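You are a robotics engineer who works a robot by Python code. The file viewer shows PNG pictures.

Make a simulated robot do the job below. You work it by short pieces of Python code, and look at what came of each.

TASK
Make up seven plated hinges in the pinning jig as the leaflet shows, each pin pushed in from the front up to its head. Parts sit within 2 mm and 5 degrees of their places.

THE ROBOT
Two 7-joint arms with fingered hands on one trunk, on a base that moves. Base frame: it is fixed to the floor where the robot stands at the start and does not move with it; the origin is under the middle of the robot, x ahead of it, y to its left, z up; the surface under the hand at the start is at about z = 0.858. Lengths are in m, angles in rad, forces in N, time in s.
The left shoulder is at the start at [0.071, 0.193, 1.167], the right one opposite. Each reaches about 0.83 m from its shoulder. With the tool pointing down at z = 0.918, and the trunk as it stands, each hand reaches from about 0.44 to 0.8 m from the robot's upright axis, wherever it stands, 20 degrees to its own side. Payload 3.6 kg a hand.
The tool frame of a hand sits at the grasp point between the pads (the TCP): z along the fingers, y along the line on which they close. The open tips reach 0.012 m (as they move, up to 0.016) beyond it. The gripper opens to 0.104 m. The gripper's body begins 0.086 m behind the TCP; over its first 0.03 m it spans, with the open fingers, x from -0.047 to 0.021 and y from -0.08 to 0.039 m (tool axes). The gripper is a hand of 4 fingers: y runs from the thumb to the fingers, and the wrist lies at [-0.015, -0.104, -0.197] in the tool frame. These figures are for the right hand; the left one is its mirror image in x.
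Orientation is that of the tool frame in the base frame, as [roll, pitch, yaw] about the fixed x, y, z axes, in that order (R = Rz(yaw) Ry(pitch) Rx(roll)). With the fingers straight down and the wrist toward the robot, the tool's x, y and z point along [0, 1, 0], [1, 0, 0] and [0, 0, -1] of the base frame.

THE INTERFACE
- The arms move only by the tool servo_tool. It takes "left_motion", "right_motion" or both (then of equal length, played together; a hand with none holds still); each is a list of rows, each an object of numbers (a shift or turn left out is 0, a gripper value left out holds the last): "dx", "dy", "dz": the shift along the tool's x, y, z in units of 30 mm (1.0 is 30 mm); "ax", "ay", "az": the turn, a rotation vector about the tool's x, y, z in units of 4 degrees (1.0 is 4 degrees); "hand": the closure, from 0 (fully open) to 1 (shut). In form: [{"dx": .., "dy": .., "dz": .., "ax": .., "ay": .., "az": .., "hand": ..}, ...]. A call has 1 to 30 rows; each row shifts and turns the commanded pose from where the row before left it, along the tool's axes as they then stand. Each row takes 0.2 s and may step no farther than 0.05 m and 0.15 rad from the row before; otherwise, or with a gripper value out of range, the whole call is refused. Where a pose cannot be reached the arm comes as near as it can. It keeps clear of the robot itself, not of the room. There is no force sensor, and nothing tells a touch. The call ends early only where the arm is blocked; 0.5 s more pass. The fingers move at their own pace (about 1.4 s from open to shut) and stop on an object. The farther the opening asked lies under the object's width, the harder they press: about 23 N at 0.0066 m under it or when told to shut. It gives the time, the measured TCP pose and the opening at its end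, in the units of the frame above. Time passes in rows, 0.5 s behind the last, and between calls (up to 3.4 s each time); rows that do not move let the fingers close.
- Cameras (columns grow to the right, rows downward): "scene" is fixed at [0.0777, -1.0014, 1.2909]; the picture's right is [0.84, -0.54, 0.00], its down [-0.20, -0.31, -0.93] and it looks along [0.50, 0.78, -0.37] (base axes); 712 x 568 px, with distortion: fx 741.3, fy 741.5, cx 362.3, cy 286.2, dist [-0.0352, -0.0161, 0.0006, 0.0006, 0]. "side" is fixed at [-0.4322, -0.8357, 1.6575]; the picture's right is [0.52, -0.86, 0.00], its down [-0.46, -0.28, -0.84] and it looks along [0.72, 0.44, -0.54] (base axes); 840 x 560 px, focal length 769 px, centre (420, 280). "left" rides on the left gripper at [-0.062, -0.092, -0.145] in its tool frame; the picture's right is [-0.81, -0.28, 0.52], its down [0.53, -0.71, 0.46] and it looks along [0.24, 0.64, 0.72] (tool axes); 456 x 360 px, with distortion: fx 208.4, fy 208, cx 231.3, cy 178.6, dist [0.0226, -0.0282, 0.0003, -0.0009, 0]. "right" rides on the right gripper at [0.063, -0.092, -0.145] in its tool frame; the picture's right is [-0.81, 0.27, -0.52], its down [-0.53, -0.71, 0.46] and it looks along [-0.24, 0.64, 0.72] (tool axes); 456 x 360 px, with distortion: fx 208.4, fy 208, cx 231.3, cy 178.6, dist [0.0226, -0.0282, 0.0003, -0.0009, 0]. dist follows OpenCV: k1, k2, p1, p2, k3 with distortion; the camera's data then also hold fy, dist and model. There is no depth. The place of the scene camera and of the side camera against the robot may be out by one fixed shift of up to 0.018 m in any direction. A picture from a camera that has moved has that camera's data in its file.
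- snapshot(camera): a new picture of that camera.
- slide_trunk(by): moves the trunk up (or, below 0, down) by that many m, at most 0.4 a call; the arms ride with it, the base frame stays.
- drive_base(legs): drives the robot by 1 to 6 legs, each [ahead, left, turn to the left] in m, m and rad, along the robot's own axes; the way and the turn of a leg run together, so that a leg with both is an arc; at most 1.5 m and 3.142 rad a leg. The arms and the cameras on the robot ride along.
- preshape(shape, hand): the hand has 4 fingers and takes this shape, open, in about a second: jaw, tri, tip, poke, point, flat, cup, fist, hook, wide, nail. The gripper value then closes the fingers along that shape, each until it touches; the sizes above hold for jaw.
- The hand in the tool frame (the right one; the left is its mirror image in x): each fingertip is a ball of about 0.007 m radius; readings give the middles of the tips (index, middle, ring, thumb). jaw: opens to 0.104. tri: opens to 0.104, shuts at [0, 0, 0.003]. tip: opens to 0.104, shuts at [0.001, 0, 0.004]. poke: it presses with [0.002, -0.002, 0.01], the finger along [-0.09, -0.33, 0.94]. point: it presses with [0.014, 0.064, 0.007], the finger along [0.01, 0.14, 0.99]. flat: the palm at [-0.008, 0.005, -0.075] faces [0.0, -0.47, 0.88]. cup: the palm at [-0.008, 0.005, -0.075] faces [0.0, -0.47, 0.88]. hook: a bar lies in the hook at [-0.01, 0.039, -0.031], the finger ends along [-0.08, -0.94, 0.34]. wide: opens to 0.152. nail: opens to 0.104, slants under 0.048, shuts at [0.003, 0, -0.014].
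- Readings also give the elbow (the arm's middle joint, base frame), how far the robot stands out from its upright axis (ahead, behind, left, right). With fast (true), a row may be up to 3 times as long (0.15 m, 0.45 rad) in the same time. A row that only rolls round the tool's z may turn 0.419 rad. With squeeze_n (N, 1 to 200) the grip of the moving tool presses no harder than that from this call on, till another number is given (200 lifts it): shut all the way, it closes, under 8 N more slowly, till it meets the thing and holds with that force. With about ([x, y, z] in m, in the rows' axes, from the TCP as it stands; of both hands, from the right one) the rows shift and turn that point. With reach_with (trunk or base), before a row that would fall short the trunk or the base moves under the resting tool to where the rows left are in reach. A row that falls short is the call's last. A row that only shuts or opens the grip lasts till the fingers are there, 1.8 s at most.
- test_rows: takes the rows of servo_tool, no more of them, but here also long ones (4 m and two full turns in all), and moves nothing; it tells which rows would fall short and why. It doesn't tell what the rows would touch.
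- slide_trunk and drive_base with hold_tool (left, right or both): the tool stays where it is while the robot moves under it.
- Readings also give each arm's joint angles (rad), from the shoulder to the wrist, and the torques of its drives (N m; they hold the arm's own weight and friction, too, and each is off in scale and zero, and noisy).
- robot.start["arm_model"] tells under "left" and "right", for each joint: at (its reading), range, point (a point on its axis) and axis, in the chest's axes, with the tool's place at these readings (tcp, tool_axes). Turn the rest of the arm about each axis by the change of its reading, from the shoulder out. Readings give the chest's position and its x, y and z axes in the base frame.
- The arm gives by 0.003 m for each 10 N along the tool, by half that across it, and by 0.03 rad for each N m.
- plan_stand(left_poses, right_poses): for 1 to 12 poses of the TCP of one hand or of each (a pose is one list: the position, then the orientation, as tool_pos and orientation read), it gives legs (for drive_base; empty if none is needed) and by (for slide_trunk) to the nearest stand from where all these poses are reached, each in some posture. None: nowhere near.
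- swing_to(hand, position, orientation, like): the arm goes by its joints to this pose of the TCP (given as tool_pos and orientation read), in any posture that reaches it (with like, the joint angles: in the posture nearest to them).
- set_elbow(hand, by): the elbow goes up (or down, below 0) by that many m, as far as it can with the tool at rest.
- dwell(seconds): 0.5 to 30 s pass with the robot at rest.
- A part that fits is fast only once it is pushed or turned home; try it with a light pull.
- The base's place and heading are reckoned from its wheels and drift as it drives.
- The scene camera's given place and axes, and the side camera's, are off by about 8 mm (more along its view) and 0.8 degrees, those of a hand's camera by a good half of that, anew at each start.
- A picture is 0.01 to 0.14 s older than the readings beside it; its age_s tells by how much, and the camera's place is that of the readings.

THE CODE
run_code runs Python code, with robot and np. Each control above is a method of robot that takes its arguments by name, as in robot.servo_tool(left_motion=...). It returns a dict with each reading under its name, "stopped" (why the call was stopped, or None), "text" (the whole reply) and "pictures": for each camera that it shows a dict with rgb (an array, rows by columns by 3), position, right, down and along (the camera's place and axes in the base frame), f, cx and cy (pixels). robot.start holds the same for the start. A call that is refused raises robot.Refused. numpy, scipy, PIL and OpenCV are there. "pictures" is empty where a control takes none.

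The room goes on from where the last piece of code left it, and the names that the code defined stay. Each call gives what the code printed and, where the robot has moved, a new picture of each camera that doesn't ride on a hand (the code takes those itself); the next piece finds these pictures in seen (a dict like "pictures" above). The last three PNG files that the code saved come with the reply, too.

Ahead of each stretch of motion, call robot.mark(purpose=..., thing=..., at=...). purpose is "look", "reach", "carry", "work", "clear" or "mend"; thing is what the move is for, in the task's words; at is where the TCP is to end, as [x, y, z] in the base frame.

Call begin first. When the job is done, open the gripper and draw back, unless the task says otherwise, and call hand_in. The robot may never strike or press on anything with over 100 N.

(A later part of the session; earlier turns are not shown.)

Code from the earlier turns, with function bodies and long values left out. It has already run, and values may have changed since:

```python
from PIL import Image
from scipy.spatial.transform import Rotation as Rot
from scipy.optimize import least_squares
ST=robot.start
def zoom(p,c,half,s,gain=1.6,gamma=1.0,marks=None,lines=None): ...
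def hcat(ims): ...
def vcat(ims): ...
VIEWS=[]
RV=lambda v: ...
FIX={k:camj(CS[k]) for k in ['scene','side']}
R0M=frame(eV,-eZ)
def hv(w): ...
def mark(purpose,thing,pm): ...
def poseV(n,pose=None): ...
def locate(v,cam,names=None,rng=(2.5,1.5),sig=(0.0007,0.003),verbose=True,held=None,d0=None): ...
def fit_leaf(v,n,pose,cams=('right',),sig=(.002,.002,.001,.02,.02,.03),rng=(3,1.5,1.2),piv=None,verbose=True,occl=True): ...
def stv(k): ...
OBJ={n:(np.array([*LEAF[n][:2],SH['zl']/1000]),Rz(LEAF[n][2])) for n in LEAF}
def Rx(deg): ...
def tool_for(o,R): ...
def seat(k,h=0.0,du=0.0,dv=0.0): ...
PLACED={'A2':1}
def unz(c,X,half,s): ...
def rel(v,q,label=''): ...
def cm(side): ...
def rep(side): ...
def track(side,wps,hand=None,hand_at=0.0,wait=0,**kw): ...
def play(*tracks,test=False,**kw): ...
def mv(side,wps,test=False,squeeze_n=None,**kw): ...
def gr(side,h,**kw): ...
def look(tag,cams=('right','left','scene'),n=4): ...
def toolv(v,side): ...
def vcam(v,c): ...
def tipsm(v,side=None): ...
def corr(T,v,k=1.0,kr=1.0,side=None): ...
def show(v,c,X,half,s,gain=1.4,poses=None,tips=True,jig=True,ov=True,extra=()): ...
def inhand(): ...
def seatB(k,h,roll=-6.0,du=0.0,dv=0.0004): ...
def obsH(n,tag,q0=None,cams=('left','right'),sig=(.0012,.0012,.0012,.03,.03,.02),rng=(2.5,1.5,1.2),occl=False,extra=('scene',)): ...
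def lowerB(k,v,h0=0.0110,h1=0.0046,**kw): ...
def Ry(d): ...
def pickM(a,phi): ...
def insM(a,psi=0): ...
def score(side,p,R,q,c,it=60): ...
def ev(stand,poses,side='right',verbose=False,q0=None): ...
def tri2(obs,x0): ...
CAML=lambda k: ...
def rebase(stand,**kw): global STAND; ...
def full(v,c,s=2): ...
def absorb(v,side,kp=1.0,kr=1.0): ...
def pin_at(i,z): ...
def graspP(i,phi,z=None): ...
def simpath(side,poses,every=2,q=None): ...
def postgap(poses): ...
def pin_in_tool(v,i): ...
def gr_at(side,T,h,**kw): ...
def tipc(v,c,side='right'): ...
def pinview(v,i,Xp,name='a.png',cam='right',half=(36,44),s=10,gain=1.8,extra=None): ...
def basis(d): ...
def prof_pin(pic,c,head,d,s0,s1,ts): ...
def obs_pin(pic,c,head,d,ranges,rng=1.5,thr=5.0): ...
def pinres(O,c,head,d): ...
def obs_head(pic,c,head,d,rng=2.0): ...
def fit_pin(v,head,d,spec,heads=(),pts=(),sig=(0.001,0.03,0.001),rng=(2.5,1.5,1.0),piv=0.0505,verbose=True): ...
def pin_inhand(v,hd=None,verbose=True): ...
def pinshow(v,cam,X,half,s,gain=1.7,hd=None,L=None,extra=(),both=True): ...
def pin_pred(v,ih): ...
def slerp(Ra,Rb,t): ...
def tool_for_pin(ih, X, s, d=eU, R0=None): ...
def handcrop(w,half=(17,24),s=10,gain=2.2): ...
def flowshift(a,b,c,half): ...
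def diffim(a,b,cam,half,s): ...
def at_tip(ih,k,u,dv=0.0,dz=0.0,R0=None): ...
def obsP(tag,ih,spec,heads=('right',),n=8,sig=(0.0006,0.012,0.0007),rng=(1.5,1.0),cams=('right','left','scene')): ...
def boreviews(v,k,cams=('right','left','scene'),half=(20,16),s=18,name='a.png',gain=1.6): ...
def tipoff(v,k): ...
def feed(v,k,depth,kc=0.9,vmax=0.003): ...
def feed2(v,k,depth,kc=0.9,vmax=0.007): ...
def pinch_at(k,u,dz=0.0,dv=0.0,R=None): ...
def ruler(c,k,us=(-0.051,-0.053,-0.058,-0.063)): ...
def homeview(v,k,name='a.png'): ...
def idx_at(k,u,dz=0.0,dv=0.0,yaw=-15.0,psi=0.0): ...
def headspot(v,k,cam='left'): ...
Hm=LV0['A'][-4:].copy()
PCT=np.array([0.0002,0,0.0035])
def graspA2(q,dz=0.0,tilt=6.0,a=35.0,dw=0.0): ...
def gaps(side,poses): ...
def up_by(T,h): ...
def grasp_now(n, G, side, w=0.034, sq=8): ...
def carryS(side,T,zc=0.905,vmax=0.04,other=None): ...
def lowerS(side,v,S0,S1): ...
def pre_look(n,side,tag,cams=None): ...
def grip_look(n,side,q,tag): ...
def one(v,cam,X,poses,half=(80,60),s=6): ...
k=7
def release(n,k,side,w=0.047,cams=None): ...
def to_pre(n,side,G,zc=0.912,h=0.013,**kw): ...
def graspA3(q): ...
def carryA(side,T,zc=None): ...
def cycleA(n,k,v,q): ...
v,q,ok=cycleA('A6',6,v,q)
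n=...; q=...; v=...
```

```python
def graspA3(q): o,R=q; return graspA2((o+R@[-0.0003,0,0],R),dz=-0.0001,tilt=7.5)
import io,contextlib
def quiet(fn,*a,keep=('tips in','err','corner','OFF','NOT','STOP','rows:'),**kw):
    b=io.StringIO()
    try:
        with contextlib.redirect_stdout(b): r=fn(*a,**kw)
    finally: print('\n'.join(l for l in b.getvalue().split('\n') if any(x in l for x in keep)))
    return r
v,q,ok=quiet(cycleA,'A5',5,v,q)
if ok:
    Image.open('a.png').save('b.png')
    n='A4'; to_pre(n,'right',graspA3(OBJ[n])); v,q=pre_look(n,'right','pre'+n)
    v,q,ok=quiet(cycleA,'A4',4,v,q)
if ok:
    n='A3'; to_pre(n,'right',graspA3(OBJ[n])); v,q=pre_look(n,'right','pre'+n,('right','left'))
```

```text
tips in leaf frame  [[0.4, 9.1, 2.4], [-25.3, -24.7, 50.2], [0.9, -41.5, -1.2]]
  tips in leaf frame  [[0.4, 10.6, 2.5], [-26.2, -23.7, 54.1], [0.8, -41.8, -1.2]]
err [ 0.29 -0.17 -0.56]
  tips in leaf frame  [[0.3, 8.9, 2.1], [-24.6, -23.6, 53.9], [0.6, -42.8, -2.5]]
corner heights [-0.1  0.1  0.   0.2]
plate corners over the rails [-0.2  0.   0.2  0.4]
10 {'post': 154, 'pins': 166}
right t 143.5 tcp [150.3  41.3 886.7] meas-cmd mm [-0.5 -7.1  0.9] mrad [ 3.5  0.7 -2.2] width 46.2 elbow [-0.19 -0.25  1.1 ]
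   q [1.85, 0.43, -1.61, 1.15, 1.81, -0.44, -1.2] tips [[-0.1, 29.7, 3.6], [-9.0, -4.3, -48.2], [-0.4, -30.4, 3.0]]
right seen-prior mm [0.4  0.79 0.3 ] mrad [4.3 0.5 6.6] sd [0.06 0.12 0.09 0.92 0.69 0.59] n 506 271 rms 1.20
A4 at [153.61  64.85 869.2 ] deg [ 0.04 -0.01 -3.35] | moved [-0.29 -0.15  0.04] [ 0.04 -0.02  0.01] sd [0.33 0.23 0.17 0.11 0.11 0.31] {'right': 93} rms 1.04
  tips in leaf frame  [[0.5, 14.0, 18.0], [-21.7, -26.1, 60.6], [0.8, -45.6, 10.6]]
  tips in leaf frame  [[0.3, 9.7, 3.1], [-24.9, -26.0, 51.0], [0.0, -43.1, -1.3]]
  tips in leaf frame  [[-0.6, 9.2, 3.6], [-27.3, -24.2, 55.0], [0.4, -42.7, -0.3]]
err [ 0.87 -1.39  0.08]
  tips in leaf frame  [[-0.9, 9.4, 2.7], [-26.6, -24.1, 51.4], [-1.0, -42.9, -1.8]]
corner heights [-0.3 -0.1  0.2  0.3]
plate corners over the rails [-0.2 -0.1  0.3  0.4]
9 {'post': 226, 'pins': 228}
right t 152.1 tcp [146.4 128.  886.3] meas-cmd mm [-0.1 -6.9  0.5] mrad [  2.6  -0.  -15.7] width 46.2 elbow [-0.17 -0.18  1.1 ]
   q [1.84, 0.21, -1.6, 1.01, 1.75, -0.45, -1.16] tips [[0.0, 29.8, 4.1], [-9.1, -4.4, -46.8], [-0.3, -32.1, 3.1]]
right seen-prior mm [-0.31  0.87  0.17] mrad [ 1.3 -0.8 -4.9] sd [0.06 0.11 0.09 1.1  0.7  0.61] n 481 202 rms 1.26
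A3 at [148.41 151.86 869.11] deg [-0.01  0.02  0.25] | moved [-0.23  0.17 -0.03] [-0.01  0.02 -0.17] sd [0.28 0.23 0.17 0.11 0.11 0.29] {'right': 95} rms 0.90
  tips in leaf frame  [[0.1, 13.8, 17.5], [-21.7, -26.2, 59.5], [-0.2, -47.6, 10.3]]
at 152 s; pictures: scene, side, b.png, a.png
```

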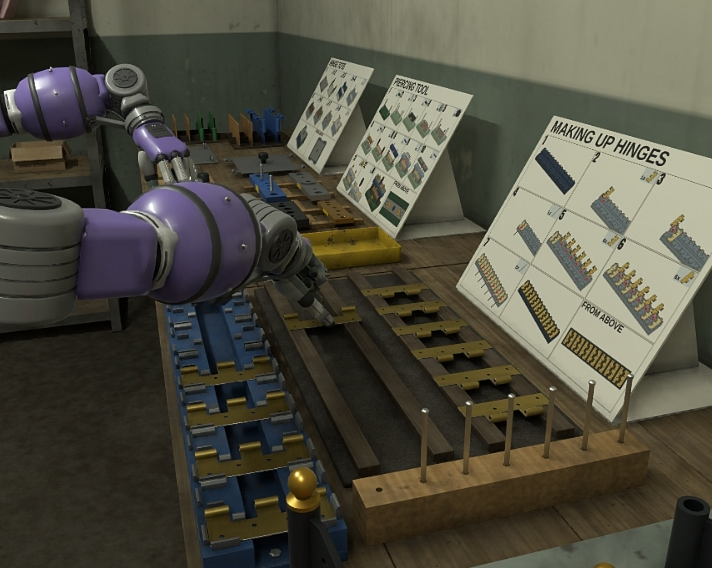

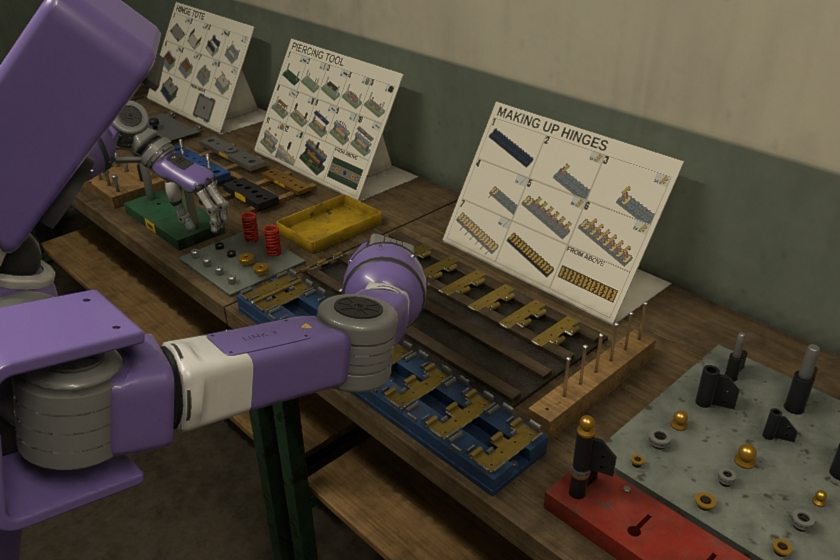

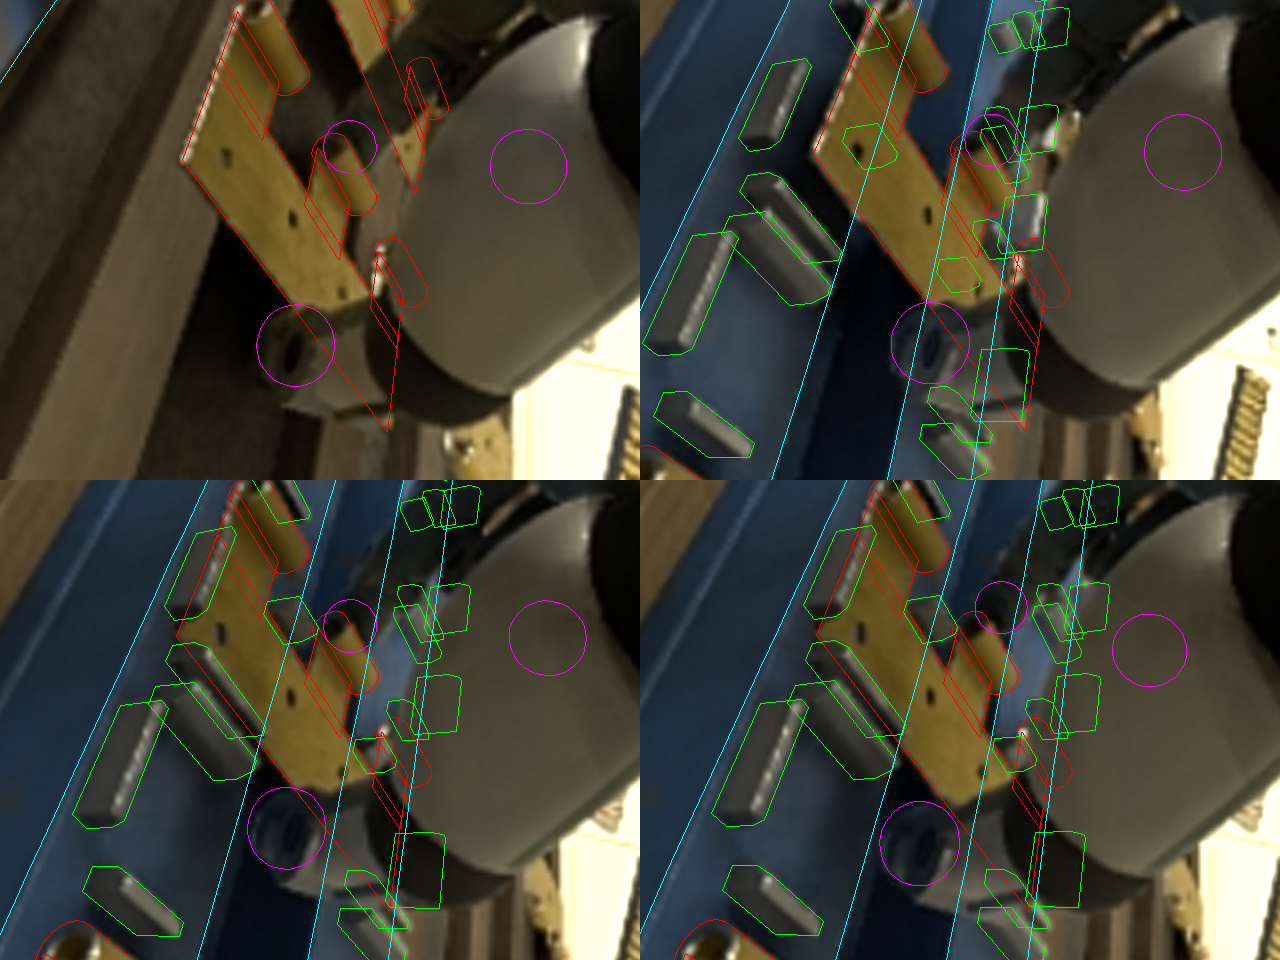

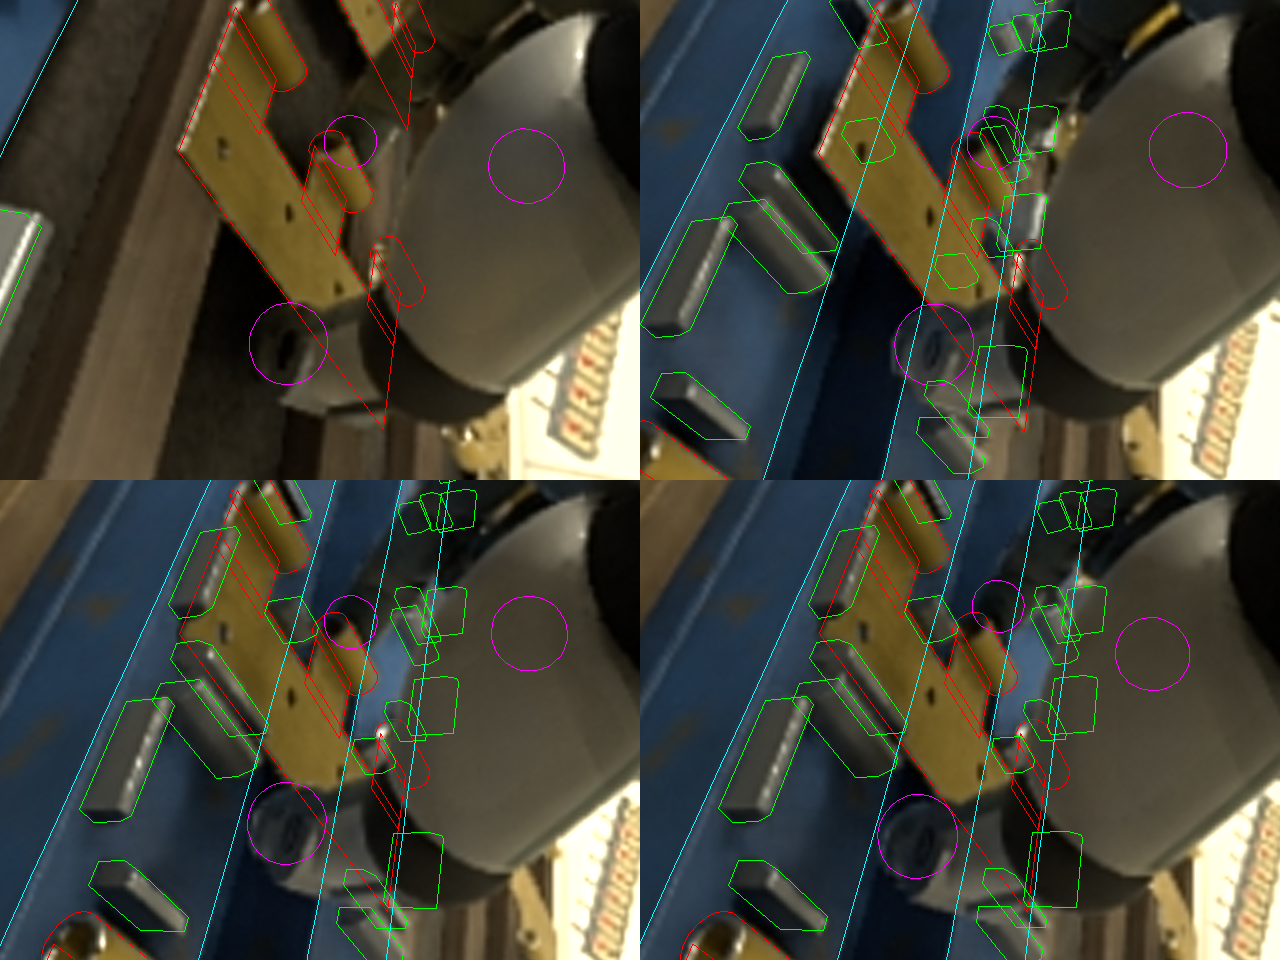

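```python
v,q,ok=quiet(cycleA,'A3',3,v,q); print(ok,PLACED)
vv=look('A1look2',('left','scene','side'),n=6); locate(vv,'left',sig=(0.001,0.004))
full(vv,'left').save('b.png')
```

```text
tips in leaf frame  [[0.3, 9.4, 3.9], [-25.1, -24.5, 49.1], [-0.6, -43.8, -0.9]]
  tips in leaf frame  [[-0.4, 3.2, 3.5], [-28.1, -25.3, 53.1], [-0.1, -36.1, 0.6]]
err [ 0.86 -0.54  2.07]
HOVER OFF
False {'A2': 1, 'B1': 1, 'A7': 7, 'A6': 6, 'A5': 5, 'A4': 4}
left seen-prior mm [-0.89  0.42 -0.09] mrad [-0.8  0.4 -0.2] sd [0.64 0.66 0.73 2.58 3.33 2.34] n 192 78 rms 0.91
at 156 s; pictures: scene, side, a.png, b.png
```

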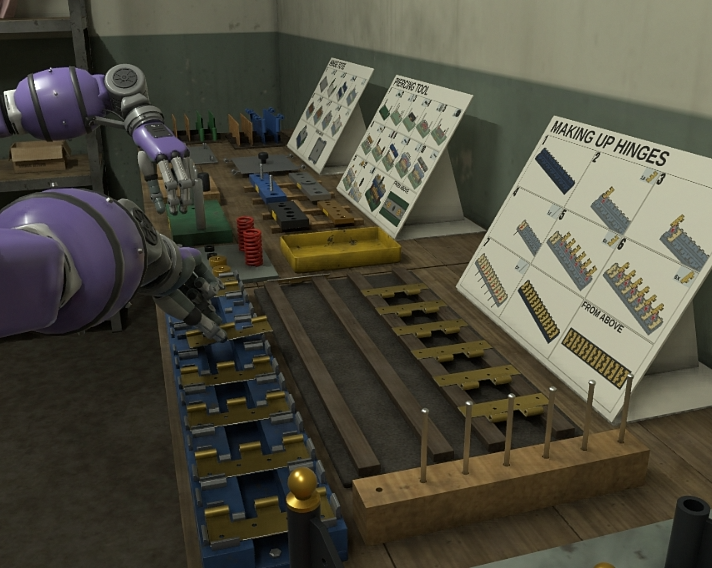

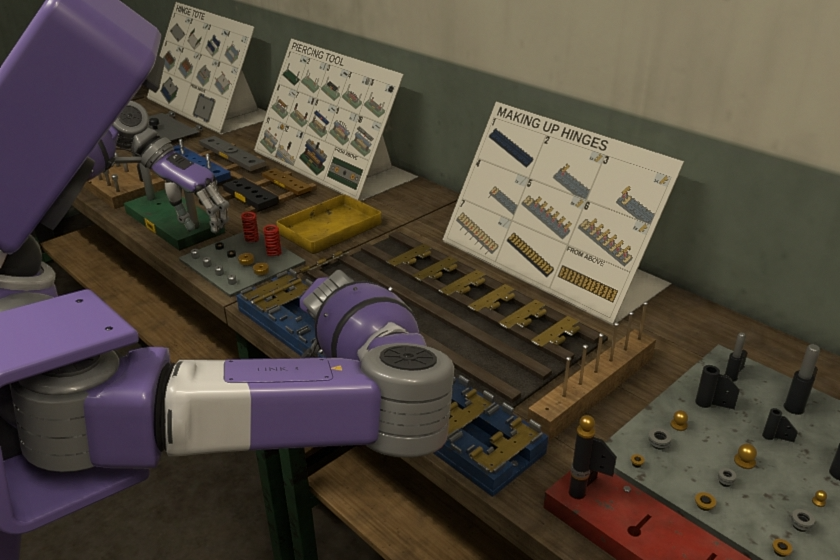

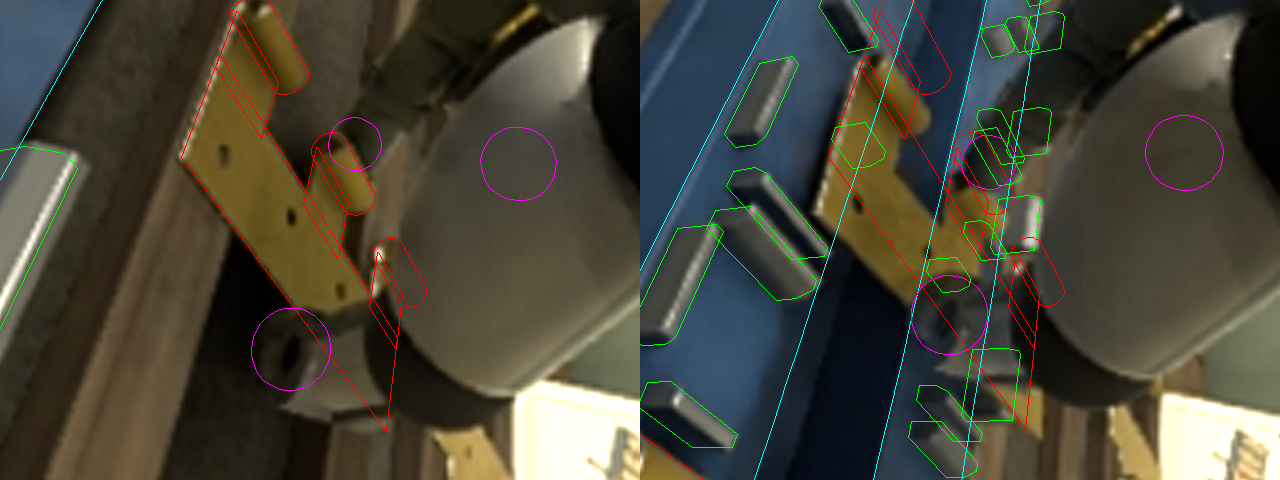

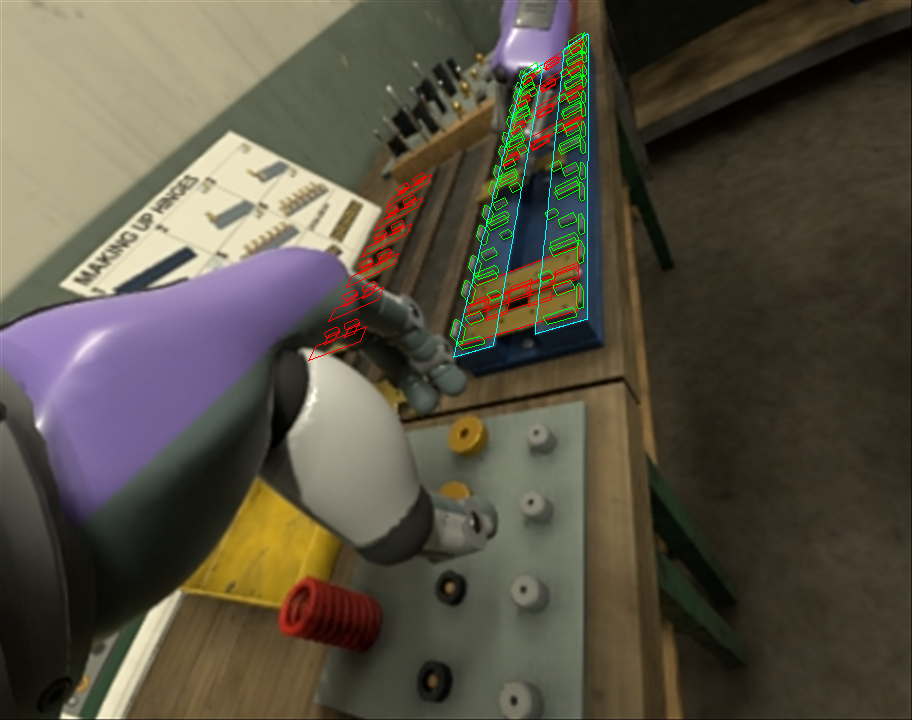

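```python
v=look('slipA3',('right','left','scene','side'),n=8); locate(v,'right',rng=(3,1.5),sig=(0.001,0.004)); locate(v,'left',sig=(0.001,0.004),verbose=False); rep('right'); print(tipsm(v))
X=np.array([0.012,stv(3)-0.018,0.895])
cr=vcam(v,'right'); zoom(v['right'],cr.proj(X),(80,70),8,1.7).save('a.png')
vcat([zoom(v['scene'],FIX['scene'].proj(X),(60,30),11,1.6),zoom(v['left'],vcam(v,'left').proj(X),(40,24),16.5,1.8)]).save('b.png')
```

```text
right seen-prior mm [ 0.73 -0.25  2.62] mrad [10.3  1.9  4.4] sd [0.14 0.1  0.13 0.92 1.   0.95] n 536 208 rms 0.84
right t 156.2 tcp [ -1.1  64.9 905.7] meas-cmd mm [ 0.8 -6.3  1.8] mrad [ 7.7  1.5 -6.9] width 27.9 elbow [-0.22 -0.32  1.12]
   q [1.92, 0.68, -1.73, 1.91, 0.87, -0.48, -0.14] tips [[0.8, 18.7, 3.9], [-8.3, -2.8, -55.2], [-1.1, -20.6, 2.1]]
[[0.5, 89.9, 905.3], [-26.1, 61.6, 955.6], [1.0, 50.6, 902.7]]
at 156 s; pictures: a.png, b.png
```

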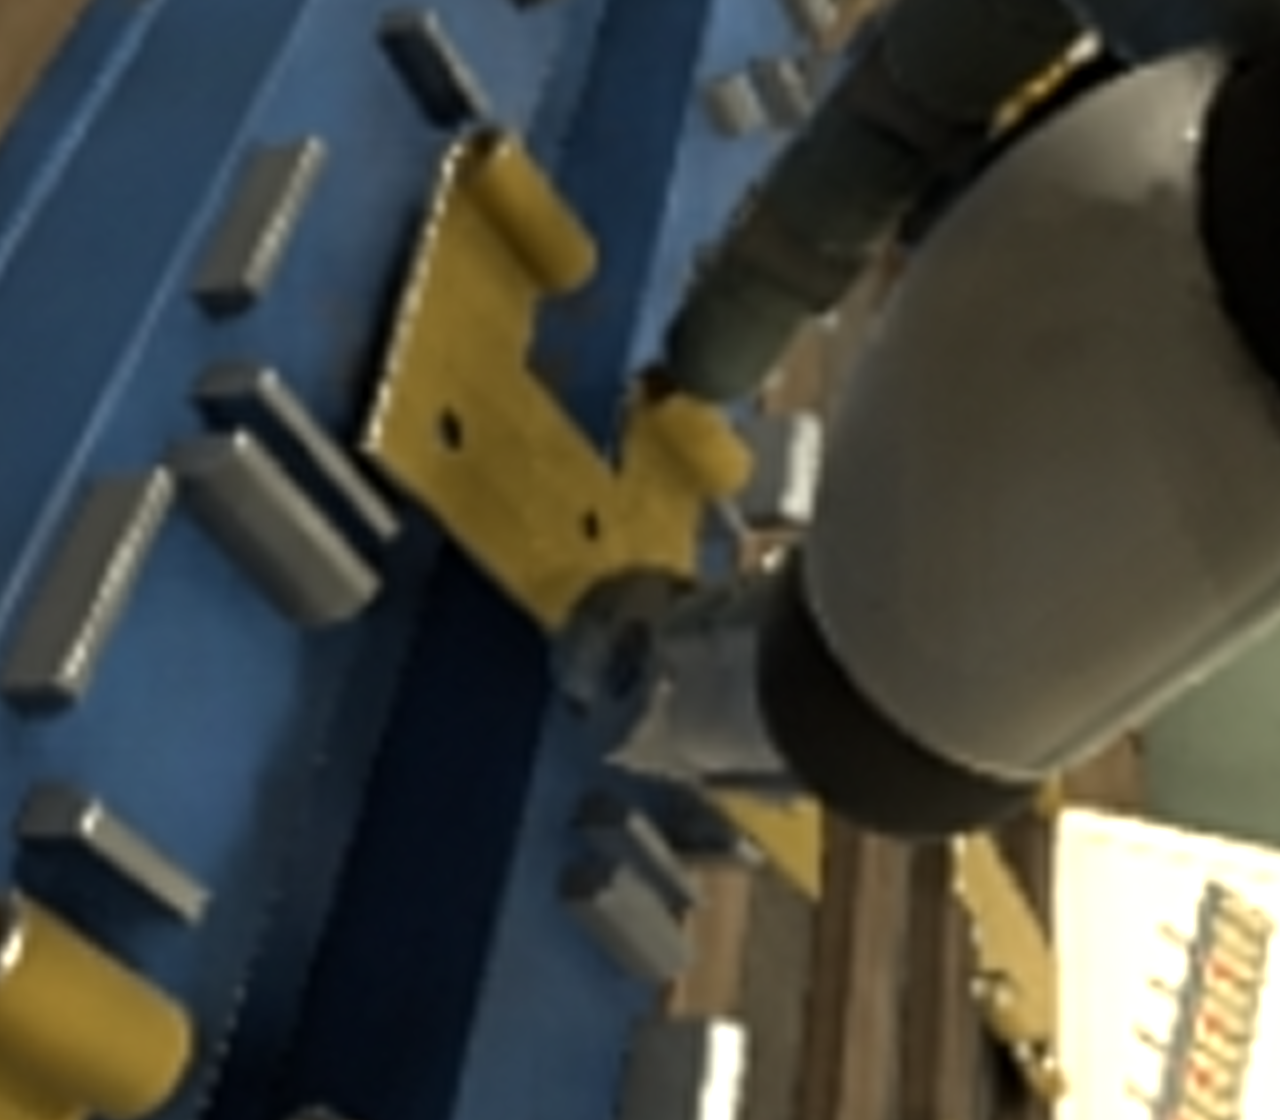

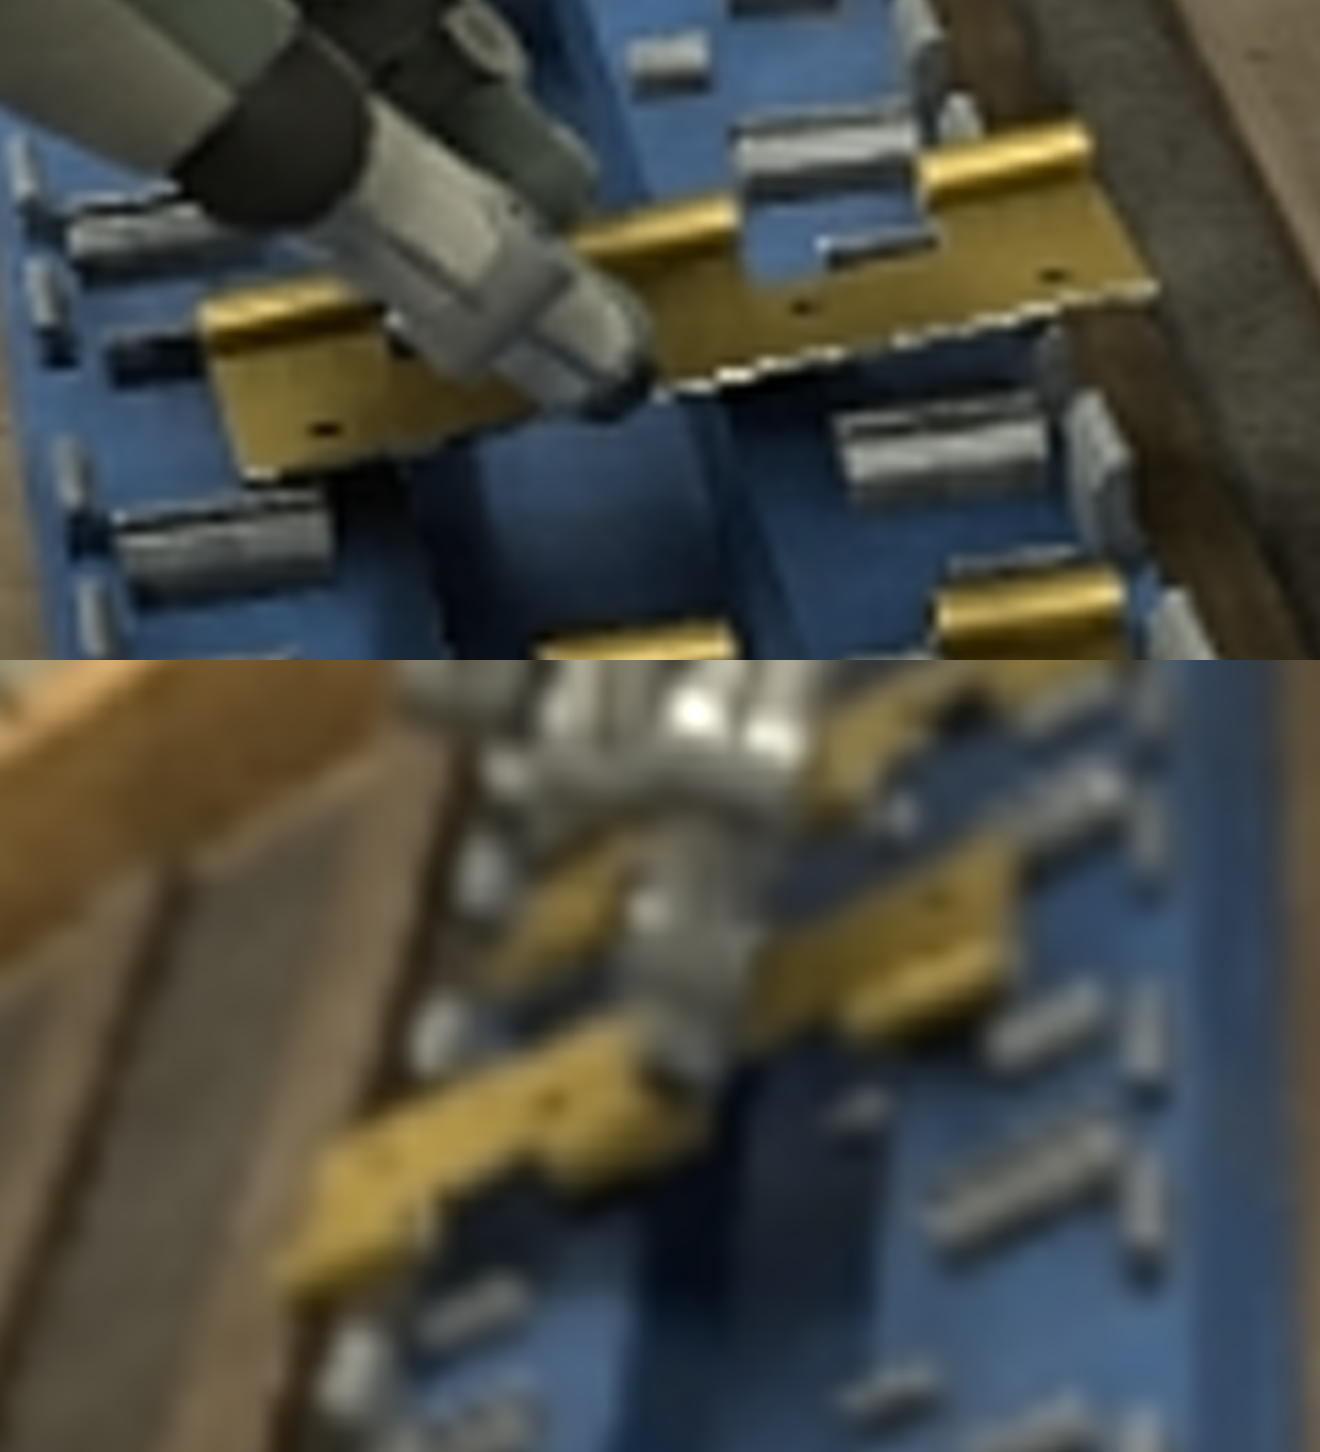

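```python
ur_=unz(cr,X,(80,70),8); us_=unz(FIX['scene'],X,(60,30),11)
ob=[(cr,Hm[0],ur_(450,430)),(cr,Hm[1],ur_(591,524)),(cr,np.array([-0.051,-0.0371,0]),ur_(372,447)),(cr,np.array([0.051,-0.0371,0]),ur_(820,897)),
    (FIX['scene'],Hm[0],us_(325,430)),(FIX['scene'],Hm[2],us_(802,306)),(FIX['scene'],Hm[3],us_(1054,275)),(FIX['scene'],np.array([0.051,-0.0371,0]),us_(1160,287))]
r=least_squares(lambda x:np.concatenate([c.proj(x[:3]+RV(x[3:])@P)-m for c,P,m in ob]),np.array([0.012,stv(3),0.895,0,0,0]),x_scale=[1e-3]*3+[0.02]*3); print(r.x[:3]*1000,np.degrees(r.x[3:]),np.round(r.fun,1))
qA3=fit_leaf(v,'A3',(r.x[:3],RV(r.x[3:])),('right','scene','left'),sig=(.0007,.0007,.0007,.015,.015,.015),occl=False,rng=(2,1.2)); rel(v,qA3); print(stv(3))
show(v,'right',X,(80,70),6,poses={'A3':qA3}).save('a.png'); vslip=v
# in-hand history: where edge and knuckle sat, in a level frame at the nominal pinch point
for w in VIEWS:
    t=w['tag']
    if t[-2:] in('A3','A4','A5','A6','A7') and t[:3] in('gri','lif','hov','low') and t!='hovA3':
        n_=t[-2:]; p,R=toolv(w,'right'); q0=(p+R@np.array([0.0015,0.016,0.0055]),R@(Rx(6)@Ry(-35)@R0M).T)
        with contextlib.redirect_stdout(io.StringIO()): qq=fit_leaf(w,n_,q0,('right',),sig=(.0008,.0005,.002,.04,.03,.03),rng=(3,2,1.2),occl=t[:3]=='low')
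        L=lambda P:np.round((Ry(-35)@R0M@(R.T@(qq[0]+qq[1]@P-p)-PCT))*1000,1)
        T=np.round((np.array(w['st']['right_fingertips'])[[0,3]]-PCT)@(Ry(-35)@R0M).T*1000,1)
        print(t,'%.1f'%w['st']['time_s'],'edge',L(np.array([0,-0.0371,-0.00065])),'knuckle',L(np.array([0,0,0.00283])),'thumb',T[1],'index',T[0],'width %.1f'%(w['st']['right_grip_width']*1000))
```

```text
[ 13.68099546  88.81655535 893.99682345] [-3.61121813 -4.14066273  2.15097318] [-0.  -0.3 -0.1  0.  -0.   0.2 -0.3  0.1 -0.  -0.2  0.5 -0.  -0.1 -0.1 -0.3 -0.3]
A3 at [ 13.85  88.7  894.06] deg [-3.23 -4.13  1.92] | moved [ 0.09 -0.13 -0.08] [ 0.39  0.01 -0.22] sd [0.2  0.21 0.14 0.29 0.17 0.26] {'right': 116, 'scene': 90, 'left': 51} rms 0.81
  tips in leaf frame  [[-12.5, 1.0, 12.2], [-36.4, -29.3, 62.7], [-13.5, -38.1, 7.4]]
0.08723330282995942
gripA7 116.9 edge [ -1.  -20.6   0.1] knuckle [-0.9 16.6  1.1] thumb [  0.7 -26.1   0.2] index [ 0.  25.6 -1.1] width 38.1
liftA7 117.8 edge [ -0.8 -20.8  -0.2] knuckle [-0.5 16.5  1.1] thumb [  0.7 -26.1   0.2] index [ 0.  25.6 -1.1] width 37.9
hovA7 119.7 edge [ -0.9 -20.8   0.2] knuckle [-1.  16.4  0.8] thumb [  0.7 -26.1   0.2] index [ 0.  25.6 -1.1] width 38.3
lowA7 120.8 edge [ -0.7 -20.8   0.2] knuckle [-0.8 16.5  0.9] thumb [  0.7 -26.1   0.2] index [ 0.  25.6 -1.1] width 38.3
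gripA6 126.6 edge [  0.8 -21.3   0.4] knuckle [ 0.6 16.   0.1] thumb [ -0.6 -27.3   0.9] index [ 0.4 25.  -0.1] width 37.6
hovA6 128.7 edge [  0.5 -21.5   0.1] knuckle [ 0.8 15.8 -0.2] thumb [ -0.6 -27.3   0.9] index [ 0.4 25.  -0.1] width 36.9
lowA6 129.9 edge [  0.4 -21.3   0.1] knuckle [ 0.8 15.9 -0.1] thumb [ -0.6 -27.3   0.9] index [ 0.4 25.  -0.1] width 37.0
gripA5 136.2 edge [  0.9 -21.4   0.8] knuckle [ 0.6 15.9  0.4] thumb [  1.1 -26.6   1.7] index [ 0.1 24.1 -0.7] width 36.4
hovA5 138.3 edge [ -0.1 -21.3  -0.3] knuckle [ 0.  16.  -0.3] thumb [  0.  -26.7   0.5] index [-0.4 25.8 -1.1] width 34.6
lowA5 139.6 edge [  0.6 -21.4   0.4] knuckle [ 0.6 15.8  0.1] thumb [  0.3 -28.   -0. ] index [-0.1 23.8 -1.1] width 37.4
gripA4 145.5 edge [  0.4 -21.1   0.8] knuckle [ 0.5 16.1  0.3] thumb [  0.6 -27.1   1.1] index [ 1.1 25.8 -0.7] width 38.5
hovA4 147.5 edge [  0.4 -21.4  -0.1] knuckle [ 0.6 15.8 -0.6] thumb [  0.6 -27.1   1.1] index [ 0.1 24.9 -0.7] width 36.2
lowA4 148.6 edge [  0.8 -21.4   1. ] knuckle [ 0.9 15.9  0.4] thumb [ -0.4 -27.5   0.7] index [ 0.1 24.9 -0.7] width 38.4
gripA3 154.1 edge [  0.3 -21.2   0.2] knuckle [ 0.1 16.1 -0.5] thumb [ -0.5 -28.1   1.2] index [ 0.1 25.3 -0.4] width 39.0
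at 156 s; pictures: a.png
```

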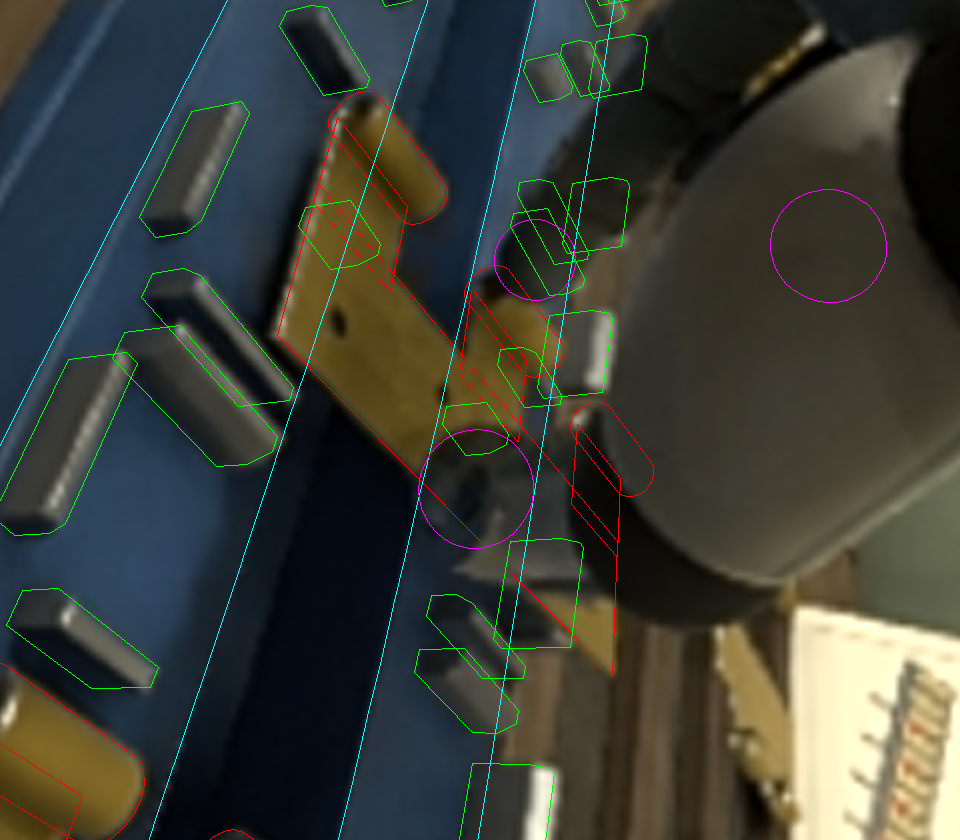

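```python
n='A3'; k=3; OBJ[n]=qA3; absorb(v,'right',0.9,0.7)
G=graspA3(qA3); p0,R0=cm('right'); mark('mend','three-knuckle leaf lying on the stops of station 3',G[0])
mv('right',[(p0+[0,0,0.007],R0),up_by(G,0.017),up_by(G,0.012)],hand=hv(0.047),hand_at=0.0,vmax=0.007,blend=0.003)
v=look('preA3m',('right','scene'),n=5); locate(v,'right',rng=(3,1.5),sig=(0.001,0.004))
q=fit_leaf(v,n,qA3,('right','scene'),sig=(.001,.001,.001,.02,.02,.02),occl=False); rel(v,q); one(v,'right',q[0]+[0,-0.018,0],{n:q})
```

```text
right t 157.4 tcp [ 10.7  65.8 907.3] meas-cmd mm [-1.3 -6.2 -3.3] mrad [ -5.    1.4 -17.1] width 46.7 elbow [-0.21 -0.31  1.12]
   q [1.94, 0.65, -1.75, 1.88, 0.84, -0.5, -0.19] tips [[-0.3, 29.9, 4.1], [-8.6, -4.6, -47.3], [0.6, -31.0, 2.9]]
right seen-prior mm [-0.49  0.05 -2.99] mrad [-2.2  0.7 -5. ] sd [0.11 0.08 0.1  0.85 0.93 0.73] n 651 346 rms 1.07
A3 at [ 13.79  88.65 894.86] deg [-0.59 -4.48  1.91] | moved [-0.03 -0.07 -0.11] [ 2.64 -0.3   0.09] sd [0.23 0.27 0.18 0.3  0.21 0.31] {'right': 133, 'scene': 82} rms 0.58
  tips in leaf frame  [[0.8, 13.4, 12.0], [-21.6, -24.7, 55.9], [-0.9, -47.2, 7.4]]
at 157 s; pictures: scene, side, a.png
```

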